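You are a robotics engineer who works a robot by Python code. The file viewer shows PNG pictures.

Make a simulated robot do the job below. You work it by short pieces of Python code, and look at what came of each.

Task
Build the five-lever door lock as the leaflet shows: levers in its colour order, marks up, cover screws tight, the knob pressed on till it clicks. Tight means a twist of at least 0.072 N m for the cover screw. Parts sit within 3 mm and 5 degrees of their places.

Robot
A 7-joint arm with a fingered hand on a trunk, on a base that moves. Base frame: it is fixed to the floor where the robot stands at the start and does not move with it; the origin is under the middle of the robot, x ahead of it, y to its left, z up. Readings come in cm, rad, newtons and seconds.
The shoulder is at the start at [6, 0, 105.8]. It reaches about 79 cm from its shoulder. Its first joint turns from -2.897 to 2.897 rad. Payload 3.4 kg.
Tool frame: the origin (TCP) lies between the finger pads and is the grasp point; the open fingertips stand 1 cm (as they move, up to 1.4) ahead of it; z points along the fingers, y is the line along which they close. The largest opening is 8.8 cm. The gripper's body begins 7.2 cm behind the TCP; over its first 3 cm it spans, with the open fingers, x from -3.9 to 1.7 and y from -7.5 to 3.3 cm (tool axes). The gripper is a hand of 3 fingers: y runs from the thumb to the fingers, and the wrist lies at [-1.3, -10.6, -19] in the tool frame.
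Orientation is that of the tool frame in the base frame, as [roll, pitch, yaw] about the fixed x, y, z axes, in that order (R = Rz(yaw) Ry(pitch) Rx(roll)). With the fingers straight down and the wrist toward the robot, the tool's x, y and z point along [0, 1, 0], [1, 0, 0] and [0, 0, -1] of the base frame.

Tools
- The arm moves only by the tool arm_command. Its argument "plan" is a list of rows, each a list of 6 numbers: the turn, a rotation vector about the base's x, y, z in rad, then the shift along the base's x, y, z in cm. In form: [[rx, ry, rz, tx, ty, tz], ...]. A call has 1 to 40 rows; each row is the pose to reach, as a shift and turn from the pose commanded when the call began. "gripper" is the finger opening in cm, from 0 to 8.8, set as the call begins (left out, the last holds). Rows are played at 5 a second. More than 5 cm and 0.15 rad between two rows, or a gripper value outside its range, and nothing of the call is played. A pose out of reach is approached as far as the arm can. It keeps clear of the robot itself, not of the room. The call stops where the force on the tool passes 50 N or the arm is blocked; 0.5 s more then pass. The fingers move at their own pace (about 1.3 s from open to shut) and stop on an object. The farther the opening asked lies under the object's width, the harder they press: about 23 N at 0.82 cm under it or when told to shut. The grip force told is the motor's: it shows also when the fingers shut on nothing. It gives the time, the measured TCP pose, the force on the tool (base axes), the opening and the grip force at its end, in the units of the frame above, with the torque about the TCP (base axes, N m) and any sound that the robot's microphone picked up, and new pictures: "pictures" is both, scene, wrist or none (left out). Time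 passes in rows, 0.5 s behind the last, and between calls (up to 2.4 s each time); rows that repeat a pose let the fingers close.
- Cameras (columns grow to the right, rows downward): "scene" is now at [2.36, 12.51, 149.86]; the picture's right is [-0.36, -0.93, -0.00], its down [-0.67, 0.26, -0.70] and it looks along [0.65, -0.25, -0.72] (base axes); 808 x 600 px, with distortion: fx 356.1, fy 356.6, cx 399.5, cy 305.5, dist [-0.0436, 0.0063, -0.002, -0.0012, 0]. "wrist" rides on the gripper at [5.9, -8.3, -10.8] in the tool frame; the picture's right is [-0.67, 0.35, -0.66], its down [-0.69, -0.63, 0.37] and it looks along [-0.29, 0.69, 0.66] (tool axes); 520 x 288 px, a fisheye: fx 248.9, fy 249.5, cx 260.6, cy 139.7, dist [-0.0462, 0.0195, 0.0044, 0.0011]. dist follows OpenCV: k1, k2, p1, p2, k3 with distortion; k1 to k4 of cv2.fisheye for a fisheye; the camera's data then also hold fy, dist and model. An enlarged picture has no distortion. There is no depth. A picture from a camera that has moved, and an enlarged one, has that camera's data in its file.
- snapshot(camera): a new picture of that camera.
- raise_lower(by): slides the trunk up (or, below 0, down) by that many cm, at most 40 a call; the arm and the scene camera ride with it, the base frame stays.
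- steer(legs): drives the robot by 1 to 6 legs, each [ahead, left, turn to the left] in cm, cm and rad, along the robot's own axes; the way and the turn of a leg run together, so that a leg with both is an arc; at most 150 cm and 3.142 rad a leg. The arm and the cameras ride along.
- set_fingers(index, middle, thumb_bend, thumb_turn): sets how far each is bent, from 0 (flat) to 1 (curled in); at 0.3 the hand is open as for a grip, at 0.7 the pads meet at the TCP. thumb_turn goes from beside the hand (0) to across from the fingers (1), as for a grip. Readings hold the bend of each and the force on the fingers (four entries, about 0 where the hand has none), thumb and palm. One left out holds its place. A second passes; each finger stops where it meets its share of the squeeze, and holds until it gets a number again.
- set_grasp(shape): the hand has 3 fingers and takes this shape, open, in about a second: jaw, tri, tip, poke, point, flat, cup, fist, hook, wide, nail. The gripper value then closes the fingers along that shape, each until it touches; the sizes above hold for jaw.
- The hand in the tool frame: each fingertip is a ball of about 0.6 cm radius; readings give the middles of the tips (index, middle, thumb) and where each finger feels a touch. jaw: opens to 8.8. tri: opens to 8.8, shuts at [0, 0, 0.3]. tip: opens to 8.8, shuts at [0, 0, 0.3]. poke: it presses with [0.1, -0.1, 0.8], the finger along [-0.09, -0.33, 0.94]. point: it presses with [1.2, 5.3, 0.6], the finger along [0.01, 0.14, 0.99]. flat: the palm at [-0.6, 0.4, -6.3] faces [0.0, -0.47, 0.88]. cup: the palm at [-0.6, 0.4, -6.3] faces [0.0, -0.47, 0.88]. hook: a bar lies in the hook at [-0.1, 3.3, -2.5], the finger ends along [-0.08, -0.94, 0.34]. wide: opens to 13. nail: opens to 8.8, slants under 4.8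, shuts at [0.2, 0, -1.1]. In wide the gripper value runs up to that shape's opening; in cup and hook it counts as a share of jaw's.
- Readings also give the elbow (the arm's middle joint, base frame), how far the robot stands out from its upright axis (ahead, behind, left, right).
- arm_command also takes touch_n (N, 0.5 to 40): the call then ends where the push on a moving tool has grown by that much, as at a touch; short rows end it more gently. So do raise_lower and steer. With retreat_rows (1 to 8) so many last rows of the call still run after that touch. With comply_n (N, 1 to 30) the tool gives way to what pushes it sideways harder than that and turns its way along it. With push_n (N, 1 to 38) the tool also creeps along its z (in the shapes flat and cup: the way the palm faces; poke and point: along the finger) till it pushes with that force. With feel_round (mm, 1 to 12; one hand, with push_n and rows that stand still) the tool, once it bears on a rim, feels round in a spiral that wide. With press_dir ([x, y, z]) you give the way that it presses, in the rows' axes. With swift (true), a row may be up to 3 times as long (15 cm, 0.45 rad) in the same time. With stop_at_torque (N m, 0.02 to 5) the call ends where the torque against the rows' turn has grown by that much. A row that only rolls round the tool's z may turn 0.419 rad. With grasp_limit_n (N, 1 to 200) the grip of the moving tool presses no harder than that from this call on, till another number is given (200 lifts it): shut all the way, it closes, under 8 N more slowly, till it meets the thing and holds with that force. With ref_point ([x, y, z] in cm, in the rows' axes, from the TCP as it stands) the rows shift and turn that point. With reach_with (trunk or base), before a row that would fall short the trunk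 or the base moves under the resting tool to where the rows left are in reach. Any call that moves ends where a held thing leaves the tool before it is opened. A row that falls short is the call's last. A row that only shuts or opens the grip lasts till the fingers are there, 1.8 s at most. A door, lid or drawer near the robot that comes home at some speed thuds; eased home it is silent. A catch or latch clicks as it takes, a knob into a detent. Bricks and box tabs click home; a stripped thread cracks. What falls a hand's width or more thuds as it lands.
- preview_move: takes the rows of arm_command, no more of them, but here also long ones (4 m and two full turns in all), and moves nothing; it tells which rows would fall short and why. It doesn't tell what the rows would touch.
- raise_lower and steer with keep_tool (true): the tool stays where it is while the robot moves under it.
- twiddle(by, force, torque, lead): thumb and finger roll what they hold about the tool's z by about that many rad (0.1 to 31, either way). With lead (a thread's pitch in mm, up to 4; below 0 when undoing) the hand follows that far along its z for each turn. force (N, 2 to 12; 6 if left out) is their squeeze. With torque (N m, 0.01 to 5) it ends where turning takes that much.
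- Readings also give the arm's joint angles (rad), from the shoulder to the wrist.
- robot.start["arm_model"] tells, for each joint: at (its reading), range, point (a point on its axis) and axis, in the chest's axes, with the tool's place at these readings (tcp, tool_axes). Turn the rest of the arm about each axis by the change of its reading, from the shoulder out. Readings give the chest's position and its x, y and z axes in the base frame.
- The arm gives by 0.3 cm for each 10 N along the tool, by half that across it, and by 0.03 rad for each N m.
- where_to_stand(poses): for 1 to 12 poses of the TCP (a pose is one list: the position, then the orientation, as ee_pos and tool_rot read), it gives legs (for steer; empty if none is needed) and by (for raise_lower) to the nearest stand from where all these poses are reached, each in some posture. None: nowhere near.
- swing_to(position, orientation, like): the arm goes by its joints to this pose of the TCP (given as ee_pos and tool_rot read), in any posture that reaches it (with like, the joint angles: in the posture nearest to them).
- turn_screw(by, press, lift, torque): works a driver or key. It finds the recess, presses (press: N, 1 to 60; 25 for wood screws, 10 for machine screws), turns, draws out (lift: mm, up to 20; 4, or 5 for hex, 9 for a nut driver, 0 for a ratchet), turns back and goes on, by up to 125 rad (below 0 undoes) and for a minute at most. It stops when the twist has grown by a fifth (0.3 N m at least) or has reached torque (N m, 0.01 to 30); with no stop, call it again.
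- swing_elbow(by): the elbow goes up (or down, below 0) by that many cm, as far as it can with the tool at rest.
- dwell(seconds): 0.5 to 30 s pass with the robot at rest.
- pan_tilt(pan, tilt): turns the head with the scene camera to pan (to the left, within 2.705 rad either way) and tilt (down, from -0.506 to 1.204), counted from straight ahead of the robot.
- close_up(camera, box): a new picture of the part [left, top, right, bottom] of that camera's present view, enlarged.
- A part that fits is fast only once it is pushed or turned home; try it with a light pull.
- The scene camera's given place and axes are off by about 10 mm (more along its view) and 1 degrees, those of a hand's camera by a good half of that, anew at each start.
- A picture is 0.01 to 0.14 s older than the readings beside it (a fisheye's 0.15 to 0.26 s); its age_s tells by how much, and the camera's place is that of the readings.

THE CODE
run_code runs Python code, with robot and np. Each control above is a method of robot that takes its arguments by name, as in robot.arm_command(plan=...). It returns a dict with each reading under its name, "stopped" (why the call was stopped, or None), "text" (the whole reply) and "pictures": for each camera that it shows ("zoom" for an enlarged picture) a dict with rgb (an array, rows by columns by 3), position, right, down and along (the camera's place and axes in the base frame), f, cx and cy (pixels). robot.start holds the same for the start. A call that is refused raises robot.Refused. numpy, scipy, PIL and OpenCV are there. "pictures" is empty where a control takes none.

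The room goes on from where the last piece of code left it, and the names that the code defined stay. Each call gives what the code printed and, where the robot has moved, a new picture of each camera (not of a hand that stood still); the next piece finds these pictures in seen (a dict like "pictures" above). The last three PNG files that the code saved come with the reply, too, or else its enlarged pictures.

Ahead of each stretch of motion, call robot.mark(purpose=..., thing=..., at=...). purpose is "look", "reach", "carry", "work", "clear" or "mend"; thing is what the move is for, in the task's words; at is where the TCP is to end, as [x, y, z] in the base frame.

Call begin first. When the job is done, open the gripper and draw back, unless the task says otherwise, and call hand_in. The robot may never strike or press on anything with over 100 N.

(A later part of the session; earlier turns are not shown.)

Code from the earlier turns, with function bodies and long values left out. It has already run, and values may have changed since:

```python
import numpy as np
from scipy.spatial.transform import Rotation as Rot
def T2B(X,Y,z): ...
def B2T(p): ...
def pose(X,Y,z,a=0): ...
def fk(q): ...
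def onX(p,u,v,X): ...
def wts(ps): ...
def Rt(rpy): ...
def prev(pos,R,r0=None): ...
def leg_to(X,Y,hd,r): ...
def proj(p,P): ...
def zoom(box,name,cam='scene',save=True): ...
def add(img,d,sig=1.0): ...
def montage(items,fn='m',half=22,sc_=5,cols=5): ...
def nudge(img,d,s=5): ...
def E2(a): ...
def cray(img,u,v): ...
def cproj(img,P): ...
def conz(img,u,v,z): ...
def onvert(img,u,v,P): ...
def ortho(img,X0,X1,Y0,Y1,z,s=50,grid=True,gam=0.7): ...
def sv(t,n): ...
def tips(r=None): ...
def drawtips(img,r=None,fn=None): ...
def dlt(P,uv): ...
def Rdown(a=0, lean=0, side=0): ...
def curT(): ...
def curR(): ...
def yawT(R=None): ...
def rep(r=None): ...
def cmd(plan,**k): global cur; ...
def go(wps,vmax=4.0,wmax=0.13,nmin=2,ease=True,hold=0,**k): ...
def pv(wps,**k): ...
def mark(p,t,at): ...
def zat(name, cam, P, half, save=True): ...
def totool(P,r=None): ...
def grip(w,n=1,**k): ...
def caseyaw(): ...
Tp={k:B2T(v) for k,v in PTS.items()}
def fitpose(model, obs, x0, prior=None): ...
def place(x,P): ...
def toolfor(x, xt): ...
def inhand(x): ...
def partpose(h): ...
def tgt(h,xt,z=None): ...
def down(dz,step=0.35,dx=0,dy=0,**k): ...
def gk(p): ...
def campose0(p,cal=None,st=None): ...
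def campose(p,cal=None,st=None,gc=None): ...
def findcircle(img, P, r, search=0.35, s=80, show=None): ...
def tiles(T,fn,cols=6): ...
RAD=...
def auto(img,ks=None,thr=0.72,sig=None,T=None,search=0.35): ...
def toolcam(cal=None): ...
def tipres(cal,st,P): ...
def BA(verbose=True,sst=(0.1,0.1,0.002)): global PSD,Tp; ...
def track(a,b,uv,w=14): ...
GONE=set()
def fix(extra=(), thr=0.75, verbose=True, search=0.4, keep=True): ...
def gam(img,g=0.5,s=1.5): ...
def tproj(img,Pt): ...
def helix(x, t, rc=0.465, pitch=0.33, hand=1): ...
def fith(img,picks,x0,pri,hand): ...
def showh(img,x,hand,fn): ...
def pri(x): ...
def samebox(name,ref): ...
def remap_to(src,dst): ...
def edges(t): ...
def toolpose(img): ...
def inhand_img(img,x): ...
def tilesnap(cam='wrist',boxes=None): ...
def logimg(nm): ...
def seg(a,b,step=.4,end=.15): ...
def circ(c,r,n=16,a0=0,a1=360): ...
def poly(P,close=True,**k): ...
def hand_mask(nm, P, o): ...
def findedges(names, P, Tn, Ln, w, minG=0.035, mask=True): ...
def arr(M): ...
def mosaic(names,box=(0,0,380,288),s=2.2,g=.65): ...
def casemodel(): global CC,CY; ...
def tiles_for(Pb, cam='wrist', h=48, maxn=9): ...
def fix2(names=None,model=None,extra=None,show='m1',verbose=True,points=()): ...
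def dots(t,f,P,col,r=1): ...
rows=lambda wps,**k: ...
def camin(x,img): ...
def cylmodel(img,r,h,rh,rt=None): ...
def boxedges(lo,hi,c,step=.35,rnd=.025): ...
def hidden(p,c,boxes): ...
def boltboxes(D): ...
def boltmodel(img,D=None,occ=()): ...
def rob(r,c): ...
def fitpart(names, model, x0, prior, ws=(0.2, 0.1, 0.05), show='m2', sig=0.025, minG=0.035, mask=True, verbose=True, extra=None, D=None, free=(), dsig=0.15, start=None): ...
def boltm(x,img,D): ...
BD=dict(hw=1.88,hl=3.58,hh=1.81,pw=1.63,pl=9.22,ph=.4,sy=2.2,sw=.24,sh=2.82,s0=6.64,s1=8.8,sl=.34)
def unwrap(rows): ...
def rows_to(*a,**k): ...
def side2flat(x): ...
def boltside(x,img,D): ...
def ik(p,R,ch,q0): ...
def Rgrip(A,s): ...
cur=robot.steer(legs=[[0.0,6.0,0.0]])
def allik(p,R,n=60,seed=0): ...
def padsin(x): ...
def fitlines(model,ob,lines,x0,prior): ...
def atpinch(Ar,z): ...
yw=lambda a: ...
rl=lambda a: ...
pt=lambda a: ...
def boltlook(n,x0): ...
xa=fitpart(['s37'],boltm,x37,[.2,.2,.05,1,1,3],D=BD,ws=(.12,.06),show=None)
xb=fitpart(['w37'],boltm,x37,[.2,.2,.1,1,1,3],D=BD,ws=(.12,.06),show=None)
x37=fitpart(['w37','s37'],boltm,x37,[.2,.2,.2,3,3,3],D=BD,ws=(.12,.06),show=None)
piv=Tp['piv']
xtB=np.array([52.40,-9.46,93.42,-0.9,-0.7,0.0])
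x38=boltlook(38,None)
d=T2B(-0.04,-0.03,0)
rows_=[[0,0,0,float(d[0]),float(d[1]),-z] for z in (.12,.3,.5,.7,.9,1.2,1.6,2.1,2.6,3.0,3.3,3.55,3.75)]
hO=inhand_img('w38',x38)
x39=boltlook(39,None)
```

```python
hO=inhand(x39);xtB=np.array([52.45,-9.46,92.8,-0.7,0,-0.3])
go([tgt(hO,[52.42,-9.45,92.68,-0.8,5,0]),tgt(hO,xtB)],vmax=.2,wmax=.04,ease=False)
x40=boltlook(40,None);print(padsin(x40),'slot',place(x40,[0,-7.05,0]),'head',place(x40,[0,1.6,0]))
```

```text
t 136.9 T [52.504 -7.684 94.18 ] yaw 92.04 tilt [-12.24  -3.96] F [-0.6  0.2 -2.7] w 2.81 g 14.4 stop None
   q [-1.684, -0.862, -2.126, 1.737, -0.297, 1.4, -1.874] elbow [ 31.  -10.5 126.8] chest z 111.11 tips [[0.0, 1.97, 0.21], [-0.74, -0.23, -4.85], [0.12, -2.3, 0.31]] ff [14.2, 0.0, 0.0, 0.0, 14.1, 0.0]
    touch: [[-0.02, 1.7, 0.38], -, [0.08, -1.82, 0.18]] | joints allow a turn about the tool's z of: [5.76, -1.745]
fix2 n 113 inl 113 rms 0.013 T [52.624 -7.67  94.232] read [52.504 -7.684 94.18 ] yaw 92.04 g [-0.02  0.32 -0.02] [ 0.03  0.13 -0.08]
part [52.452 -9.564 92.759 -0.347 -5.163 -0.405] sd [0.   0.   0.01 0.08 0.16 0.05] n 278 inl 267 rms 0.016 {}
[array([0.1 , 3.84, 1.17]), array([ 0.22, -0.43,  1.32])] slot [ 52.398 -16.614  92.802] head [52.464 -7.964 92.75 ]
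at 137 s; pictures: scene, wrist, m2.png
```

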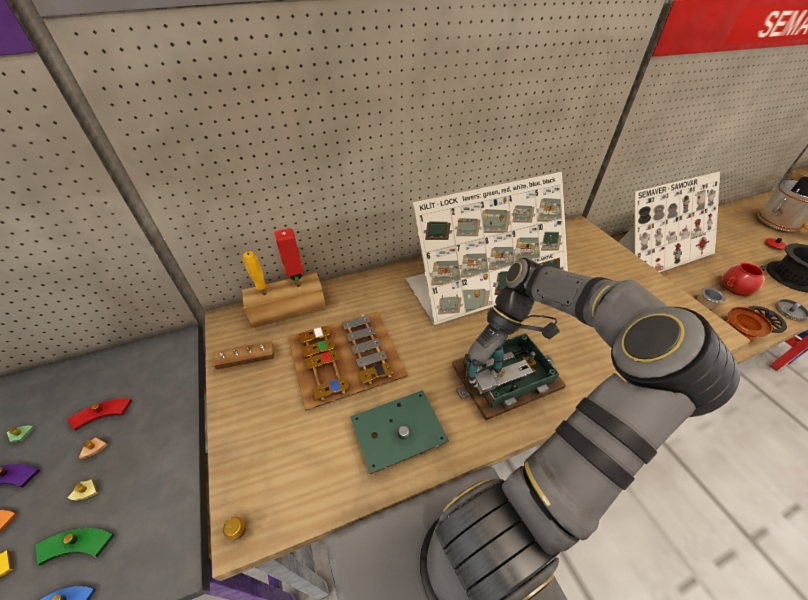

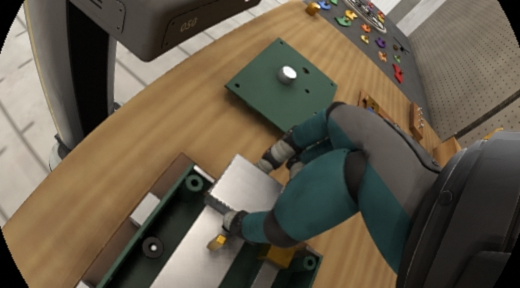

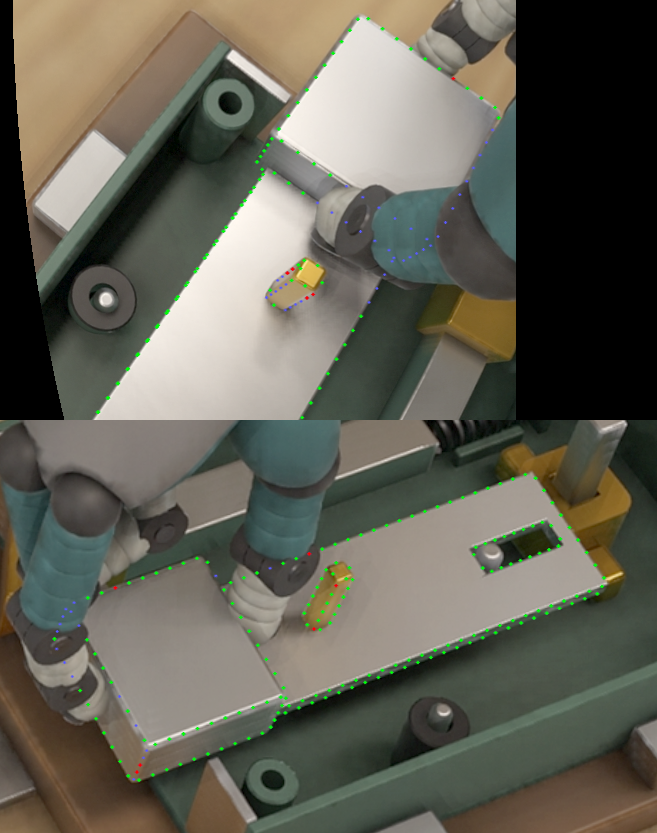

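```python
hO=inhand(x40);xtB=np.array([52.37,-9.52,92.55,-0.4,-1.2,-0.1])
r1=rows_to([tgt(hO,[52.38,-9.53,92.72,-0.4,-3,-0.2]),tgt(hO,xtB)],vmax=.12,wmax=.025,ease=False);last=r1[-1]
r1+=[last[:5]+[last[5]-z] for z in(.2,.45,.8,1.2,1.6,2.0,2.3,2.55,2.75,2.9)]
cmd(r1,touch_n=3.5)
x41=boltlook(41,None);print(padsin(x41),'slot',place(x41,[0,-7.05,0]),'head',place(x41,[0,1.6,0]))
```

```text
t 140.1 T [52.635 -7.549 91.26 ] yaw 92.09 tilt [-16.27  -4.01] F [ 1.6 -0.5 -0.1] w 2.81 g 15.0 stop None
   q [-1.775, -0.948, -2.206, 1.686, -0.344, 1.398, -1.836] elbow [ 33.1 -11.2 124.8] chest z 111.28 tips [[0.0, 1.97, 0.21], [-0.74, -0.23, -4.85], [0.12, -2.3, 0.31]] ff [14.4, 0.0, 0.0, 0.0, 14.3, 0.1]
    touch: [[-0.03, 1.75, 0.36], -, [0.09, -1.88, 0.15]] | joints allow a turn about the tool's z of: [1.745, -1.745]
fix2 n 85 inl 85 rms 0.012 T [52.729 -7.527 91.286] read [52.635 -7.549 91.26 ] yaw 92.14 g [0.03 0.01 0.05] [0.03 0.16 0.1 ]
part [52.448 -9.429 89.76  -0.844 -0.97  -0.793] sd [0.   0.   0.01 0.09 0.16 0.05] n 268 inl 236 rms 0.018 {}
[array([0.08, 3.83, 1.27]), array([ 0.23, -0.43,  1.38])] slot [ 52.349 -16.478  89.864] head [52.471 -7.829 89.737]
at 140 s; pictures: scene, wrist, m2.png
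```

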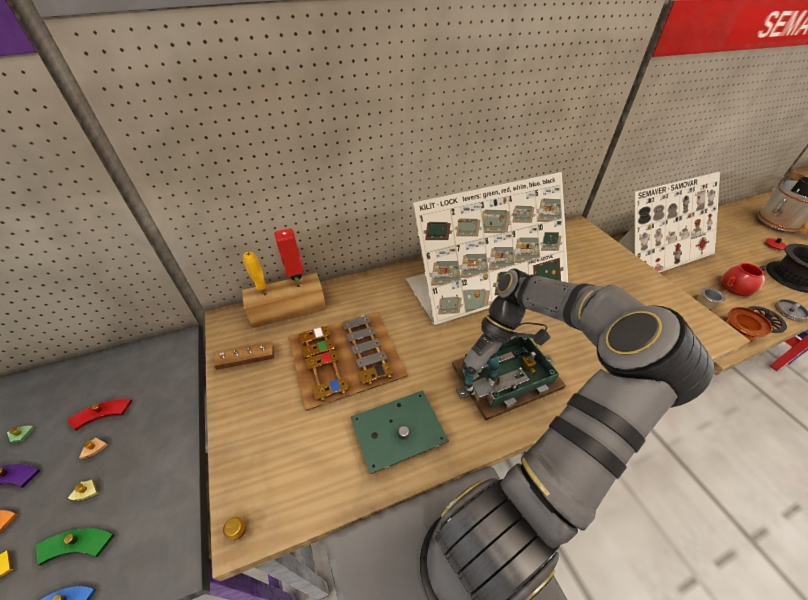

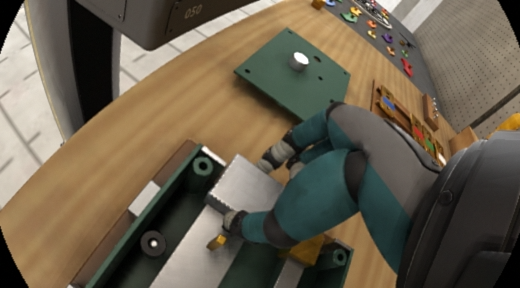

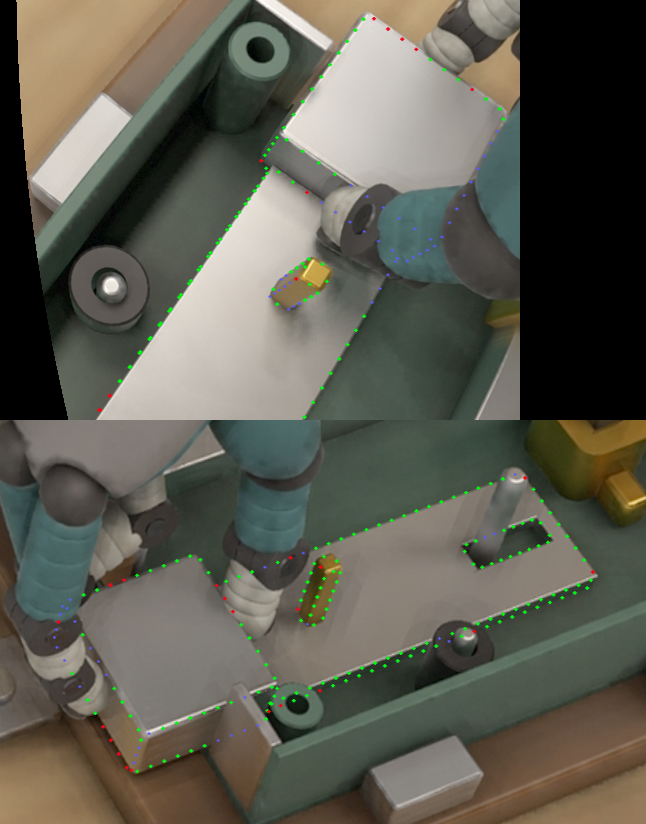

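```python
d=T2B(-0.05,-0.11,0.03)
cmd([[0,0,0,*map(float,d)]]*2)
mark('clear','bolt',curT()+[1,0,4])
zt_=B2T(curR()[:,2])
cmd([[0,0,0,0,0,0.02]]*2+[[0,0,0,*map(float,T2B(*(np.array([0,.08,0])-s*zt_)))] for s in(.1,.6,1.5,2.8,4)],gripper=4.0)
fix2(show=None)
p=zoom([140,130,300,288],'w42','wrist');p['tips']=cur['fingertips'];zoom([450,325,570,420],'s42');auto('s42',['bBR','bFR','bFL'])
x42=fitpart(['w42','s42'],boltm,[52.42,-9.52,89.8,0,0,0],[.2,.2,.05,.3,.3,2],D=BD,ws=(.2,.1,.06));print('stump',place(x42,[0,-2.2,2.82]),Tp['piv'])
```

```text
t 140.6 T [52.594 -7.59  91.24 ] yaw 92.21 tilt [-16.27  -4.04] F [1.  1.3 0.3] w 2.84 g 15.4 stop None
   q [-1.775, -0.946, -2.208, 1.686, -0.344, 1.398, -1.838] elbow [ 33.  -11.3 124.6] chest z 111.28 tips [[0.0, 1.97, 0.21], [-0.74, -0.23, -4.85], [0.1, -2.18, 0.29]] ff [15.0, 0.0, 0.0, 0.0, 14.1, 0.0]
    touch: [[-0.02, 1.7, 0.41], -, [0.04, -1.85, 0.25]] | joints allow a turn about the tool's z of: [1.745, -1.745]
t 143.4 T [53.687 -7.22  94.95 ] yaw 92.09 tilt [-16.27  -4.12] F [ 0.2 -0.6 -0.6] w 4.0 g 0.1 stop None
   q [-1.773, -0.897, -2.147, 1.646, -0.304, 1.48, -1.806] elbow [ 33.  -10.5 125.9] chest z 111.27 tips [[-0.01, 2.67, 0.29], [-0.67, -0.31, -4.02], [0.07, -2.75, 0.3]] ff [0.0, 0.1, 0.0, 0.0, 0.0, 0.0]
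    joints allow a turn about the tool's z of: [1.745, -1.571]
fix2 n 99 inl 99 rms 0.012 T [53.722 -7.334 94.792] read [53.687 -7.22  94.95 ] yaw 92.13 g [ 0.03  0.   -0.  ] [-0.2   0.12 -0.1 ]
part [52.366 -9.484 89.779 -0.424 -0.097 -0.256] sd [0.   0.   0.01 0.08 0.15 0.05] n 267 inl 251 rms 0.017 {}
stump [ 52.351 -11.663  92.615] [ 52.407 -16.519  93.422]
at 143 s; pictures: scene, wrist, w42.png, s42.png, m2.png
```

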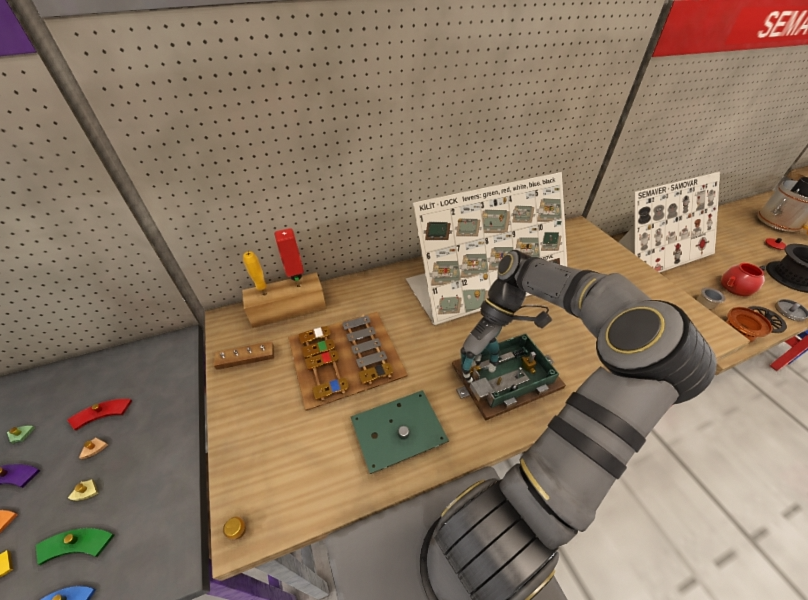

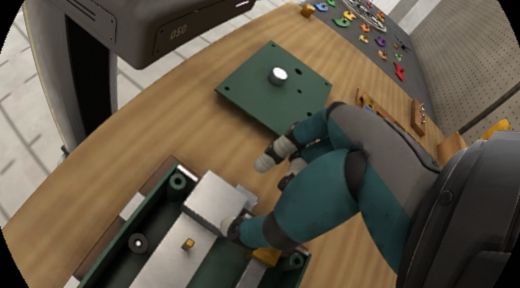

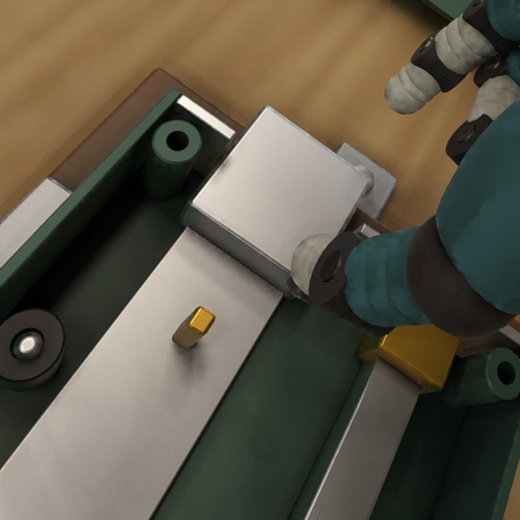

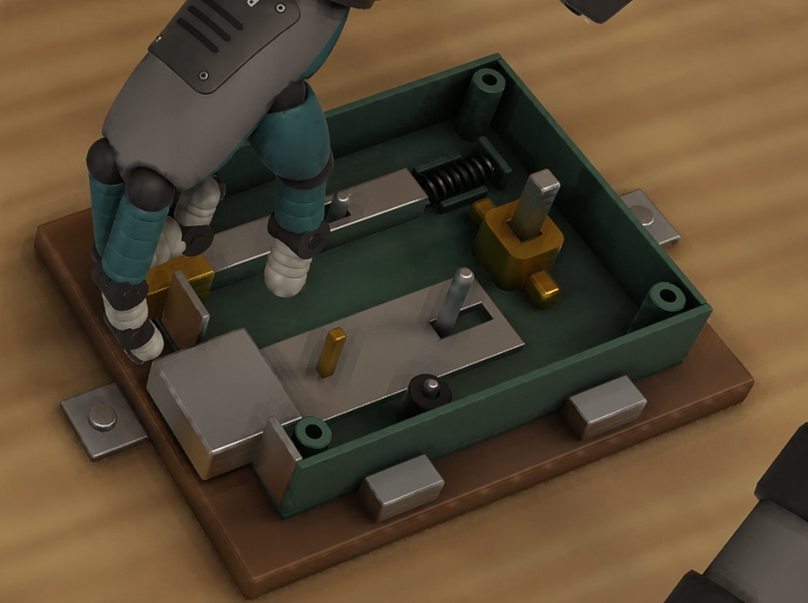

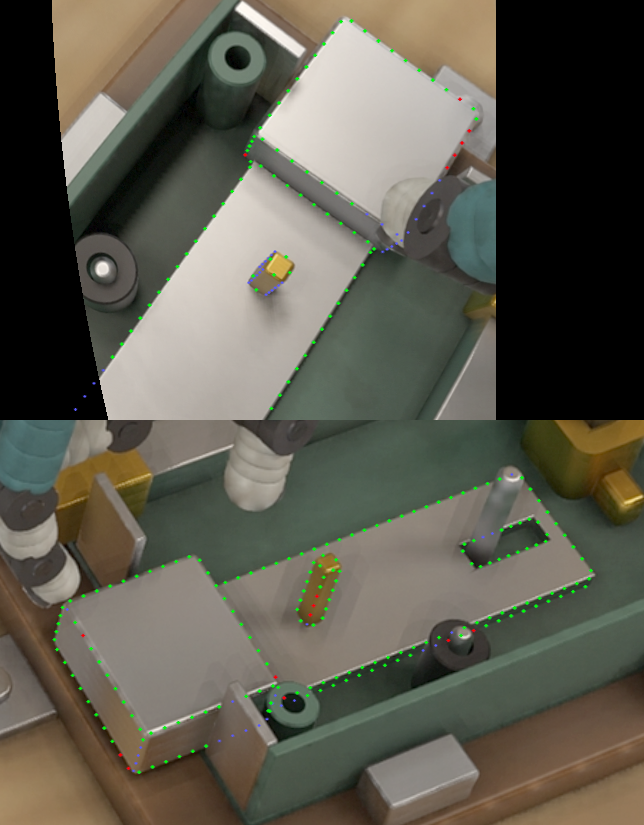

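```python
zoom([285,305,410,412],'s42r',save=False);print(auto('s42r',[k for k in RAD if k[0] in'WGRBKS'],thr=.6));BA(False)
for k in('Gp','Rp','Wp','Bp','Kp','S1l','S1r','S2l','S2r','S3l','S3r','S4l','S4r'): print(k,Tp[k])
def arc(c,r,a0,a1,n=4): return circ(c,r,n,a0,a1)
LD=dict(w=1.55,l0=1.1,l1=6.3,t=.25,r=.35,sy=4.8,s=.33,p0=.8,p1=2.5,wf=1.55)
def levm(x,img,D):
    c=camin(x,img);t=D['t'];M=circ((0,0,t),D['r'],14)
    s=D['s'];M+=poly([(s,D['sy']-s,t),(s,D['sy']+s,t),(-s,D['sy']+s,t),(-s,D['sy']-s,t)],step=.16,end=.12)
    zb=lambda vis:(0.02 if vis else t-.02)
    M+=seg((D['w'],-.3,zb(c[0]>D['w'])),(D['w'],5.9,zb(c[0]>D['w'])),step=.3)
    zf=zb(c[0]<-D['wf']);M+=seg((-D['wf'],-.3,zf),(-D['wf'],.9,zf),step=.3)+seg((-D['wf'],4.4,zf),(-D['wf'],5.9,zf),step=.3)
    z=zb(c[1]>D['l1']);M+=seg((-1.15,D['l1'],z),(1.15,D['l1'],z),step=.25);z=zb(c[1]<-D['l0']);M+=seg((-.7,-D['l0'],z),(.7,-D['l0'],z),step=.2)
    for k in('p0','p1'): M+=seg((-1.1,D[k],t),(1.4,D[k],t),step=.25)
    return M
SD=dict(w=1.25,l0=1.0,l1=5.8,t=.12,r=.375,sy=4.8)
def spam(x,img,D):
    c=camin(x,img);t=D['t'];M=circ((0,0,t),D['r'],14)+circ((0,D['sy'],t),D['r'],14);zb=lambda vis:(0.01 if vis else t-.01)
    for s in(1,-1): z=zb(s*c[0]>D['w']);M+=seg((s*D['w'],-.6,z),(s*D['w'],5.4,z),step=.3)
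    z=zb(c[1]>D['l1']);M+=seg((-.9,D['l1'],z),(.9,D['l1'],z),step=.2);z=zb(c[1]<-D['l0']);M+=seg((-.9,-D['l0'],z),(.9,-D['l0'],z),step=.2)
    return M
ZR=np.mean([Tp[k][2] for k in('Gp','Rp','Bp')])-.25
for k in('Bp','Gp'):
    x,D=fitpart(['s1_rack','s42r'],levm,[*Tp[k][:2],ZR,0,0,0],[.2,.2,.01,.02,.02,2],D=LD,free=[q for q in LD if q!='t'],dsig=.08,ws=(.12,.06),show='m1')
for k in('S1r','S3r'):
    x,D=fitpart(['s1_rack','s42r'],spam,[*Tp[k][:2],Tp[k][2]-.12,0,0,0],[.2,.2,.01,.02,.02,2],D=SD,free=[q for q in SD if q!='t'],dsig=.08,ws=(.12,.06),show='m2')
```

```text
['Wp', 'Gp', 'Rp', 'Bp', 'Kp', 'S1l', 'S1r', 'S2l', 'S2r', 'S3l', 'S3r', 'S4l', 'S4r']
BA rms 0.56 bad [('w1_rack', 'S2r', [-3.4, -0.5])]
Gp [76.763 18.917 89.575]
Rp [73.215 18.854 89.568]
Wp [81.224 18.86  89.573]
Bp [65.216 18.858 89.576]
Kp [65.324  8.628 89.572]
S1l [69.205 13.345 89.425]
S1r [69.209  8.564 89.422]
S2l [73.212 13.337 89.424]
S2r [73.231  8.55  89.419]
S3l [77.195 13.334 89.424]
S3r [77.209  8.558 89.424]
S4l [81.194 13.335 89.423]
S4r [81.218  8.554 89.422]
part [65.211 18.867 89.325 -0.     0.     0.154] sd [0.01 0.01 0.01 0.02 0.02 0.09] n 174 inl 173 rms 0.011 {'w': 1.534, 'l0': 1.101, 'l1': 6.298, 'r': 0.341, 'sy': 4.792, 's': 0.331, 'p0': 0.772, 'p1': 2.521, 'wf': 1.528}
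part [76.772 18.918 89.325 -0.001  0.     0.098] sd [0.01 0.01 0.01 0.02 0.02 0.1 ] n 174 inl 169 rms 0.013 {'w': 1.544, 'l0': 1.106, 'l1': 6.29, 'r': 0.332, 'sy': 4.784, 's': 0.325, 'p0': 0.788, 'p1': 2.495, 'wf': 1.534}
part [69.216  8.566 89.303 -0.     0.     0.017] sd [0.01 0.01 0.01 0.02 0.02 0.1 ] n 167 inl 161 rms 0.008 {'w': 1.222, 'l0': 1.021, 'l1': 5.783, 'r': 0.354, 'sy': 4.773}
part [77.22   8.557 89.304  0.     0.     0.046] sd [0.01 0.01 0.01 0.02 0.02 0.1 ] n 166 inl 159 rms 0.008 {'w': 1.228, 'l0': 1.016, 'l1': 5.785, 'r': 0.353, 'sy': 4.774}
at 143 s; pictures: m1.png, m2.png
```

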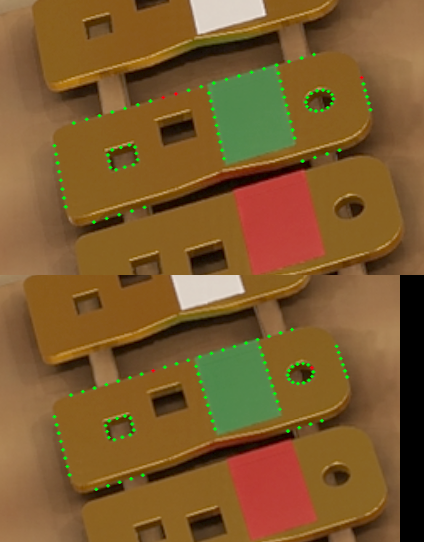

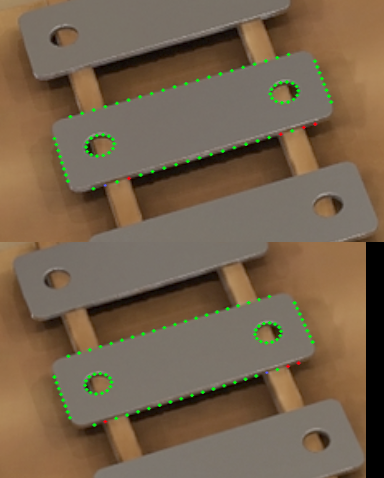

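```python
import inspect
s=robot.snapshot(camera='scene')
sv(s['pictures']['scene']['rgb'],'scene_now')
zoom([285,305,410,412],'c3_rack')
zoom([450,325,570,420],'c3_case')
rep()
```

```text
t 143.4 T [53.722 -7.334 94.792] yaw 92.13 tilt [-16.21  -4.13] F [ 0.2 -0.6 -0.6] w 4.0 g 0.1 stop None
   q [-1.773, -0.897, -2.147, 1.646, -0.304, 1.48, -1.806] elbow [ 33.  -10.5 125.9] chest z 111.27 tips [[-0.01, 2.67, 0.29], [-0.67, -0.31, -4.02], [0.07, -2.75, 0.3]] ff [0.0, 0.1, 0.0, 0.0, 0.0, 0.0]
    joints allow a turn about the tool's z of: [1.745, -1.571]
at 143 s; pictures: scene_now.png, c3_rack.png, c3_case.png
```

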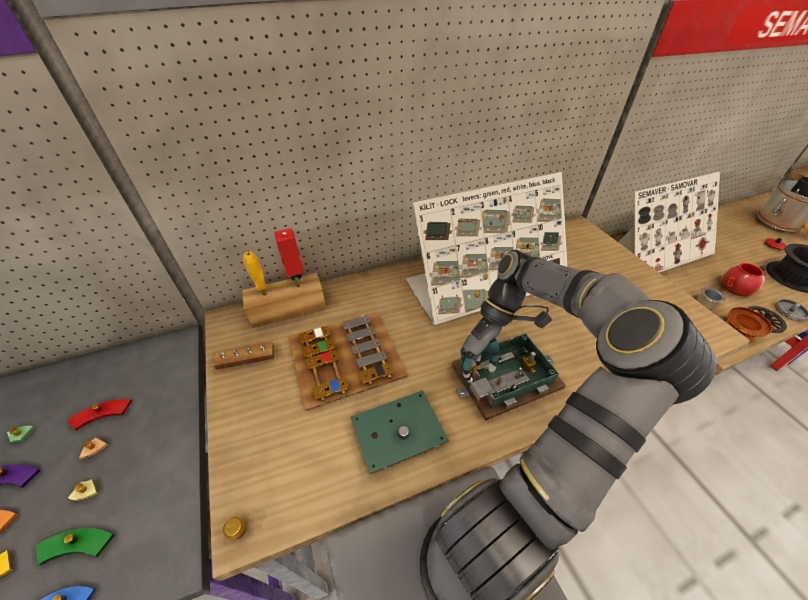

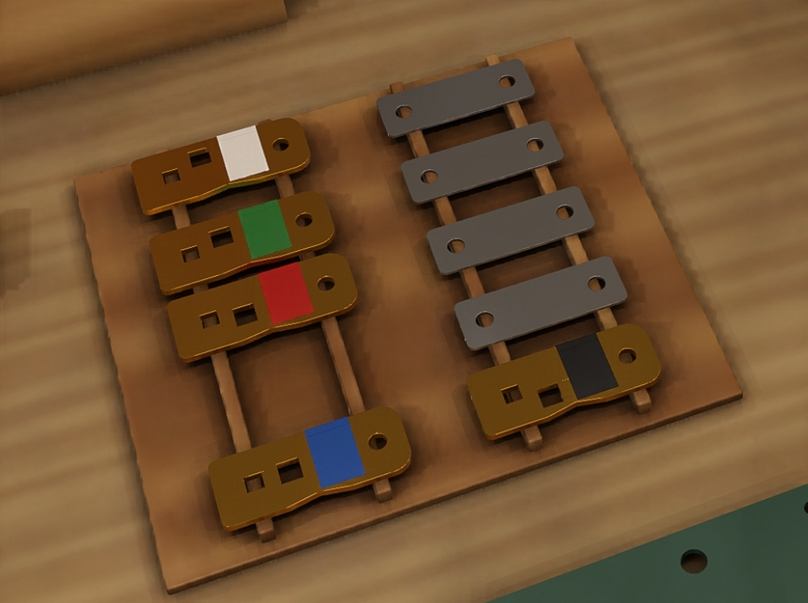

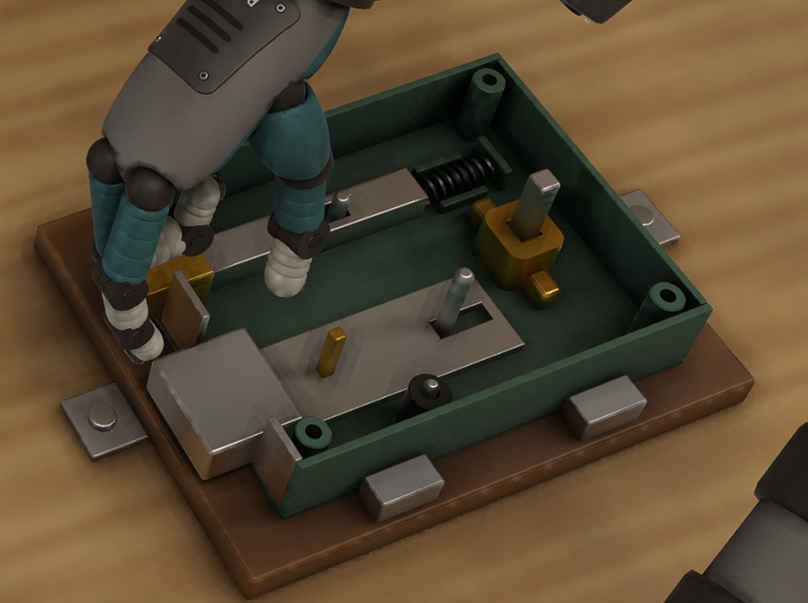

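```python
SD.update(w=1.225,l0=1.02,l1=5.785,r=.355,sy=4.775);LD.update(w=1.535,wf=1.535,r=.337,sy=4.79)
print(RAD.keys())
R90=Rdown(90)
wp=[((55.5,-5,98),Rdown(91,0,12)),((70,14,97.5),R90),((76.77,21.5,92.2),R90)]
pv(wp)
for nm,P,R in [('white',(81.22,21.46,89.7),Rdown(90)),('white-10',(81.22,21.46,89.7),Rdown(90,0,-10)),('S4',(81.22,10.94,89.6),Rdown(90)),('S4-10',(81.22,10.94,89.6),Rdown(90,0,-10)),('S3',(77.21,10.94,89.6),Rdown(90)),('case',(52.4,-13.9,92.5),Rdown(90)),('case-10',(52.4,-13.9,92.5),Rdown(90,0,-10))]:
    r=robot.preview_move(plan=rows([((60,0,99),R90),(P,R)]));print(nm,r['text'][:300])
```

```text
dict_keys(['bBL', 'bBR', 'bFL', 'bFR', 'tabL', 'tabR', 'pinL', 'piv', 'small', 'cBR', 'cBL', 'cFL', 'cFR', 'ckey', 'cpiv', 'cbig', 'Wp', 'Gp', 'Rp', 'Bp', 'Kp', 'S1l', 'S1r', 'S2l', 'S2r', 'S3l', 'S3r', 'S4l', 'S4r', 'bush'])
13 every row is in reach
fingertips at the last pose, as now bent (base frame): [[80.2, 5.3, 92.1], [80.2, 2.3, 96.4], [78.9, 0.2, 92.1]]
white every row is in reach
fingertips at the last pose, as now bent (base frame): [[84.5, 4.2, 89.6], [84.5, 1.2, 93.9], [83.2, -0.9, 89.6]]
white-10 every row is in reach
fingertips at the last pose, as now bent (base frame): [[84.6, 4.2, 89.6], [83.9, 1.4, 94.0], [83.3, -1.0, 89.6]]
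S4 every row is in reach
fingertips at the last pose, as now bent (base frame): [[82.0, -6.0, 89.5], [82.0, -9.0, 93.8], [80.7, -11.2, 89.5]]
S4-10 every row is in reach
fingertips at the last pose, as now bent (base frame): [[82.1, -6.0, 89.5], [81.4, -8.9, 93.9], [80.8, -11.2, 89.5]]
S3 every row is in reach
fingertips at the last pose, as now bent (base frame): [[78.2, -5.1, 89.5], [78.2, -8.1, 93.8], [76.8, -10.2, 89.5]]
case every row is in reach
fingertips at the last pose, as now bent (base frame): [[48.2, -23.3, 92.4], [48.2, -26.3, 96.7], [46.8, -28.5, 92.4]]
case-10 every row is in reach
fingertips at the last pose, as now bent (base frame): [[48.2, -23.4, 92.4], [47.5, -26.2, 96.8], [46.9, -28.5, 92.4]]
at 143 s; pictures: scene, wrist
```

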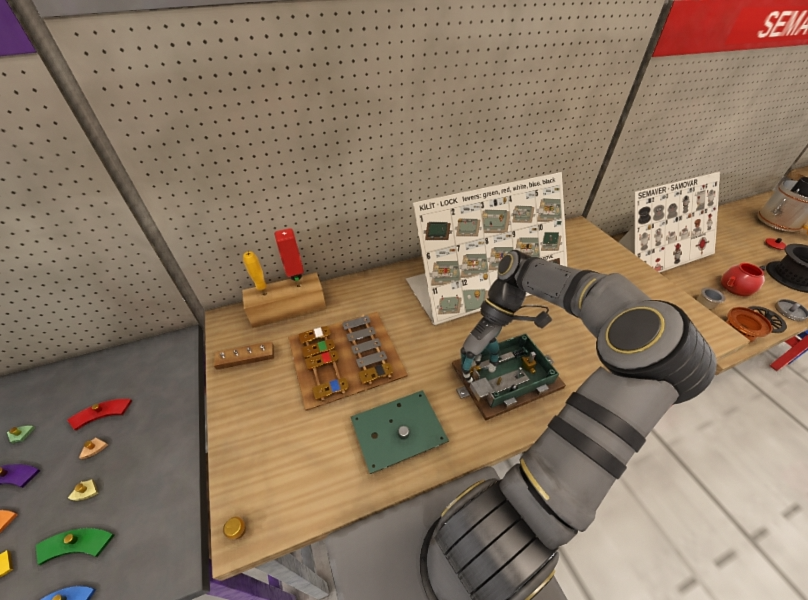

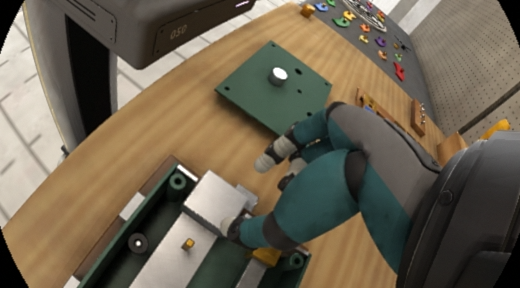

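```python
mark('reach','green lever',(76.77,21.52,89.73))
go(wp,gripper=8.6)
fix()
zat('g1_w','wrist',(76.77,21,89.57),70)
zat('g1_s','scene',(76.77,21.5,90),40)
print(B2T(tips()[0]),B2T(tips()[1]),B2T(tips()[2]))
```

```text
t 147.3 T [76.602 21.566 92.56 ] yaw 90.20 tilt [-0.06  0.15] F [-0.5 -0.8 -0.2] w 8.23 g 0.0 stop None
   q [-2.658, -1.199, -2.149, 1.121, -0.283, 1.075, -1.421] elbow [ 49.2   1.3 119.1] chest z 111.28 tips [[0.04, 4.78, 0.19], [-0.67, -0.31, -4.02], [-0.03, -4.96, 0.25]] ff [0.0, 0.1, 0.0, 0.0, 0.1, 0.0]
    joints allow a turn about the tool's z of: [1.047, -0.349]
fix [('cBL', 0.9), ('Gp', 1.2), ('Rp', 0.8), ('Bp', 1.3), ('S1l', 0.4), ('S2l', 0.4)] T [76.824 21.568 92.386] read [76.602 21.566 92.56 ] yaw 90.13 sd [0.02 0.02 0.02]
[76.773 26.349 92.203] [77.504 21.254 96.404] [76.864 16.609 92.129]
at 147 s; pictures: scene, wrist, g1_w.png, g1_s.png
```

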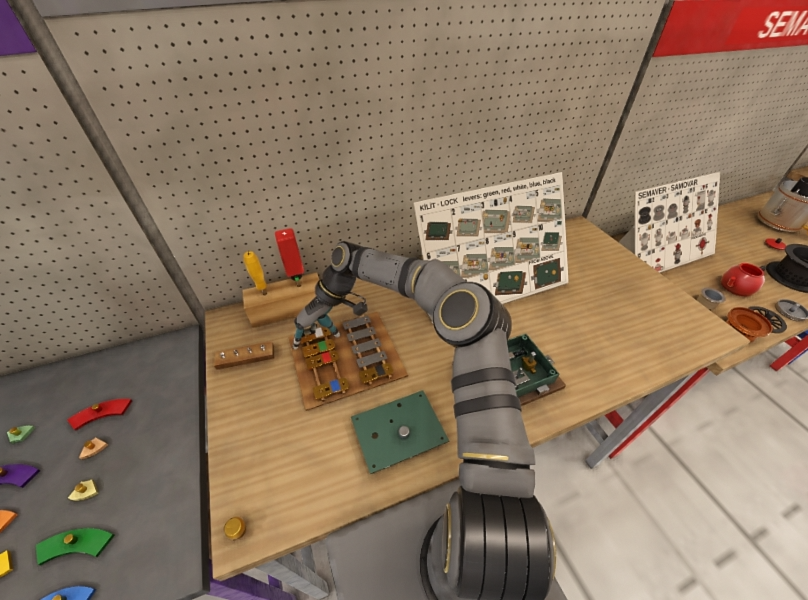

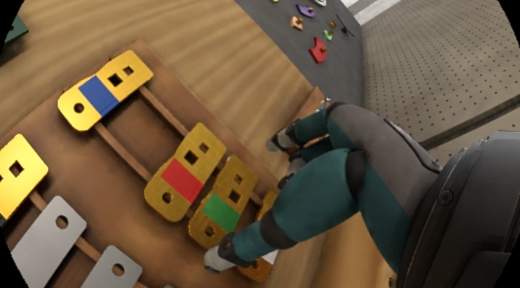

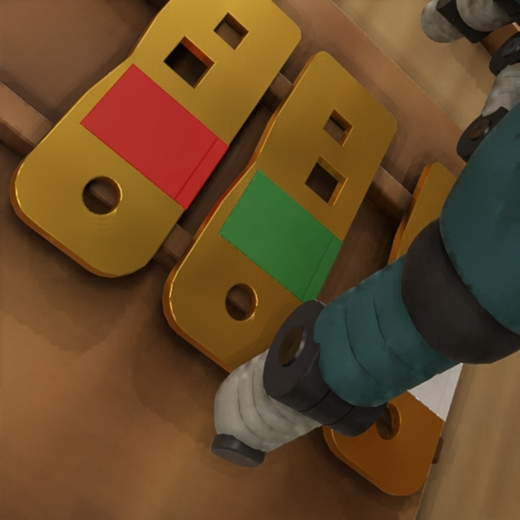

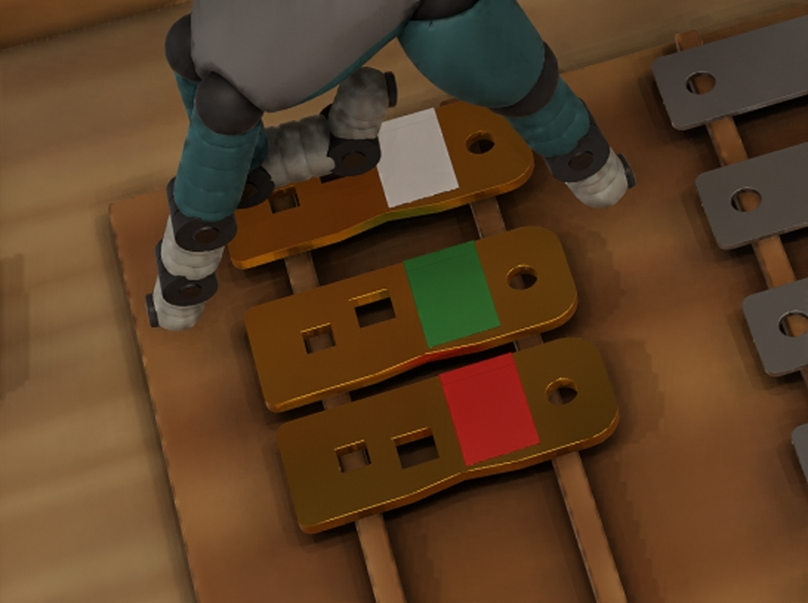

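```python
down(2.64,step=0.7,dx=-0.04,dy=0.03,touch_n=3)
fix()
print(B2T(tips()[0]),B2T(tips()[2]))
zat('g2_w','wrist',(76.77,20,89.57),70)
zat('g2_s','scene',(76.77,21.5,90),30)
```

```text
t 149.1 T [76.713 21.572 89.76 ] yaw 90.20 tilt [-0.06  0.15] F [-0.1 -0.5 -0.9] w 8.23 g 0.0 stop None
   q [-2.677, -1.237, -2.194, 1.117, -0.264, 1.033, -1.461] elbow [ 49.8   1.  117.8] chest z 111.16 tips [[0.04, 4.78, 0.19], [-0.67, -0.31, -4.02], [-0.03, -4.96, 0.25]] ff [0.0, 0.0, 0.0, 0.0, 0.0, 0.1]
    joints allow a turn about the tool's z of: [0.873, -0.349]
fix [('Wp', 0.1), ('Rp', 0.7), ('Bp', 0.7), ('S1l', 0.8), ('S2l', 0.3)] T [76.703 21.532 89.845] read [76.713 21.572 89.76 ] yaw 90.13 sd [0.02 0.02 0.02]
[76.652 26.312 89.664] [76.743 16.572 89.585]
at 149 s; pictures: scene, wrist, g2_w.png, g2_s.png
```

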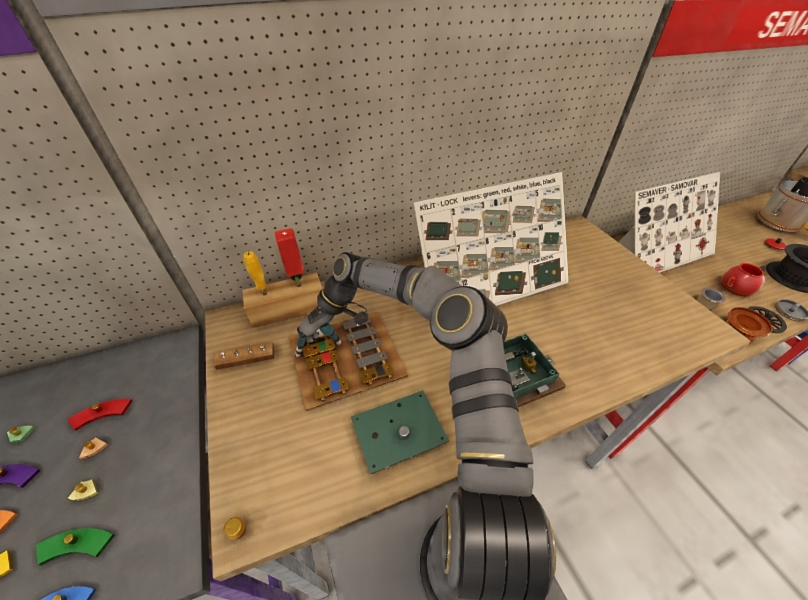

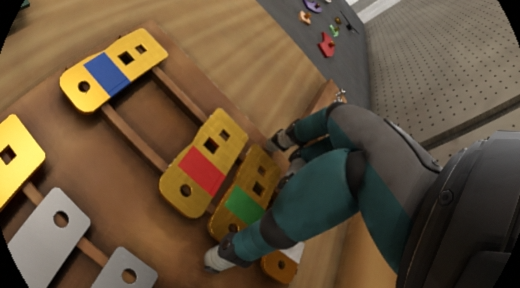

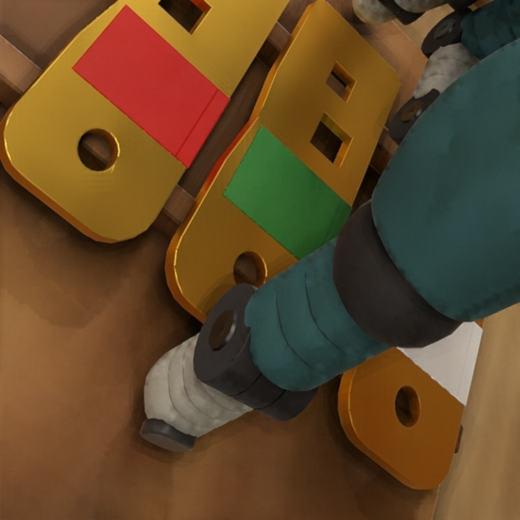

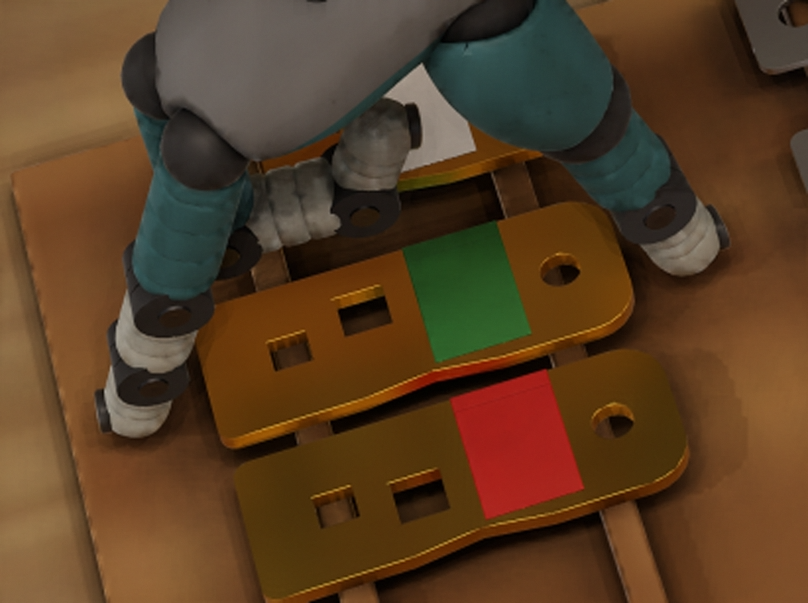

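```python
d=T2B(0.05,0.06,0);row=[0,0,0,float(d[0]),float(d[1]),-0.17]
cmd([row]*5,gripper=6.0,grasp_limit_n=5)
GONE.add('Gp')
fix()
print(B2T(tips()[0]),B2T(tips()[2]))
zat('g3_w','wrist',(76.77,21,89.57),70)
zat('g3_s','scene',(76.77,21.5,90),30)
```

```text
t 150.4 T [76.809 21.688 89.5  ] yaw 90.20 tilt [-0.06  0.15] F [-0.8 -0.3 -0.3] w 7.18 g 5.5 stop None
   q [-2.679, -1.241, -2.196, 1.115, -0.265, 1.031, -1.461] elbow [ 49.9   1.4 118. ] chest z 111.16 tips [[-0.04, 4.03, 0.42], [-0.61, -0.24, -4.59], [0.01, -4.22, 0.31]] ff [4.2, 0.0, 0.1, 0.0, 4.5, 0.1]
    mean force: [0.19, -0.12, -0.26] | touch: [[-0.04, 3.73, 0.16], -, [0.04, -3.73, 0.22]] | joints allow a turn about the tool's z of: [0.873, -0.349]
fix [('Wp', 0.2), ('Rp', 0.8), ('Bp', 0.5), ('S1l', 0.6), ('S2l', 0.6)] T [76.728 21.621 89.615] read [76.809 21.688 89.5  ] yaw 90.12 sd [0.02 0.02 0.02]
[76.758 25.651 89.199] [76.726 17.401 89.3  ]
at 150 s; pictures: scene, wrist, g3_w.png, g3_s.png
```

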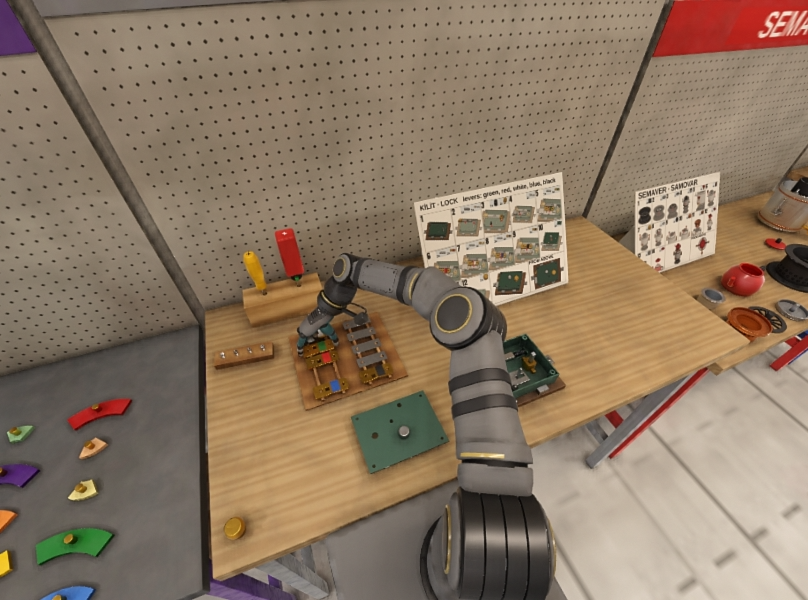

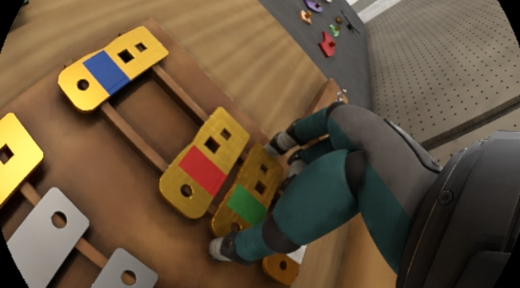

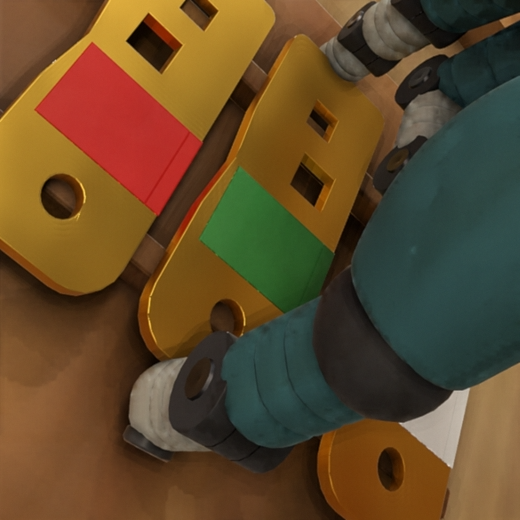

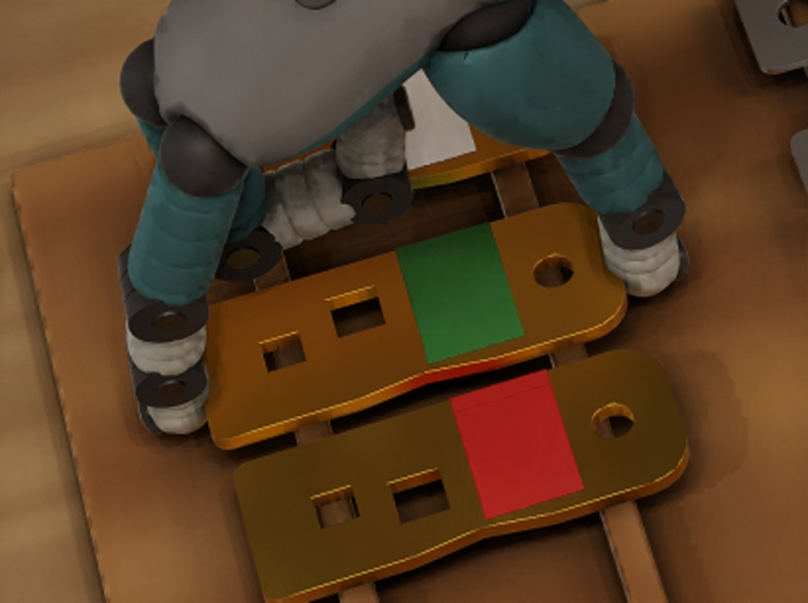

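```python
def lever_tiles(x,L=4.8):
    pts=np.array([T2B(*place(x,np.array(p))) for p in [(a,b,.2) for a in(-1.6,0,1.6) for b in np.arange(-1.1,6.4,.6)]])
    return tiles_for(pts)
x0=np.array([76.76,19.02,89.325,0,0,0])
nm=lever_tiles(x0)
x=fitpart(nm+['g3_s'],levm,x0,[.2,.2,.03,.5,.5,2],D=LD)
h=inhand(x);print(h[0],Rot.from_matrix(h[1]).as_euler('xyz',degrees=True))
XT=np.array([52.407,-16.519,92.4,0,0,0.4])
print(tgt(h,XT)[0])
```

```text
part [76.773 19.016 89.355 -0.249  0.014 -0.206] sd [0.01 0.   0.01 0.15 0.23 0.13] n 147 inl 145 rms 0.011 {}
[-0.04  -2.606  0.256] [ 179.687    0.121 -179.67 ]
[ 52.334 -13.916  92.671]
at 150 s; pictures: m2.png
```

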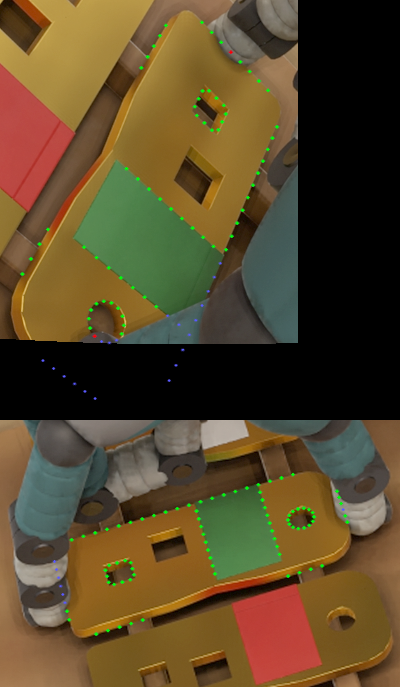

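```python
XT=np.array([52.407,-16.519,92.4,0,0,0.5])
P,R=tgt(h,XT,94.05);c=curT()
mark('carry','green lever',tgt(h,XT)[0])
go([(c+[0,0,2.5],None),(c+[-5,-7,6.5],None),(P+[2.5,3.5,3.2],R),(P+[0,0,1.2],R),(P,R)],vmax=3.5)
def case_meas(h,model,D,tag,show='m2'):
    xp=partpose(h)
    pts=np.array([T2B(*place(xp,np.array(p))) for p in [(a,b,.2) for a in(-1.6,0,1.6) for b in np.arange(-1.1,6.4,.6)]])
    nm=fix2(extra=pts,show=None)
    zat(tag+'_s','scene',place(xp,np.array([0,2.4,-.5])),28)
    x=fitpart(nm+[tag+'_s'],model,partpose(h),[.2,.2,.2,3,6,3],D=D,show=show)
    print('stump hole',place(x,np.array([0,D['sy'],0])).round(3),'err piv',(x[:2]-[52.407,-16.519]).round(3),'err stump',(place(x,np.array([0,D['sy'],0]))[:2]-[52.36,-11.68]).round(3))
    return x
x=case_meas(h,levm,LD,'g4')
```

```text
t 155.1 T [ 52.131 -13.755  94.45 ] yaw 91.00 tilt [-0.01  0.49] F [ 0.5  0.3 -1.4] w 7.19 g 5.1 stop None
   q [-1.506, -0.958, -2.087, 1.618, -0.295, 1.424, -2.117] elbow [ 27.2 -12.2 124.8] chest z 110.97 tips [[-0.04, 4.03, 0.42], [-0.74, -0.17, -4.88], [0.01, -4.22, 0.31]] ff [4.1, 0.0, 0.1, 0.0, 4.4, 0.0]
    touch: [[0.03, 3.67, 0.16], -, [0.0, -3.65, 0.26]] | joints allow a turn about the tool's z of: [2.269, -1.571]
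fix2 n 93 inl 93 rms 0.012 T [ 52.232 -13.903  94.444] read [ 52.131 -13.755  94.45 ] yaw 90.98 g [-0.03 -0.01 -0.02] [-0.1   0.16 -0.08]
part [ 52.334 -16.486  94.106   0.454   3.616   0.676] sd [0.01 0.   0.01 0.14 0.28 0.12] n 144 inl 142 rms 0.011 {}
stump hole [ 52.28  -11.697  94.144] err piv [-0.073  0.033] err stump [-0.08  -0.017]
at 155 s; pictures: scene, wrist, g4_s.png, m2.png
```

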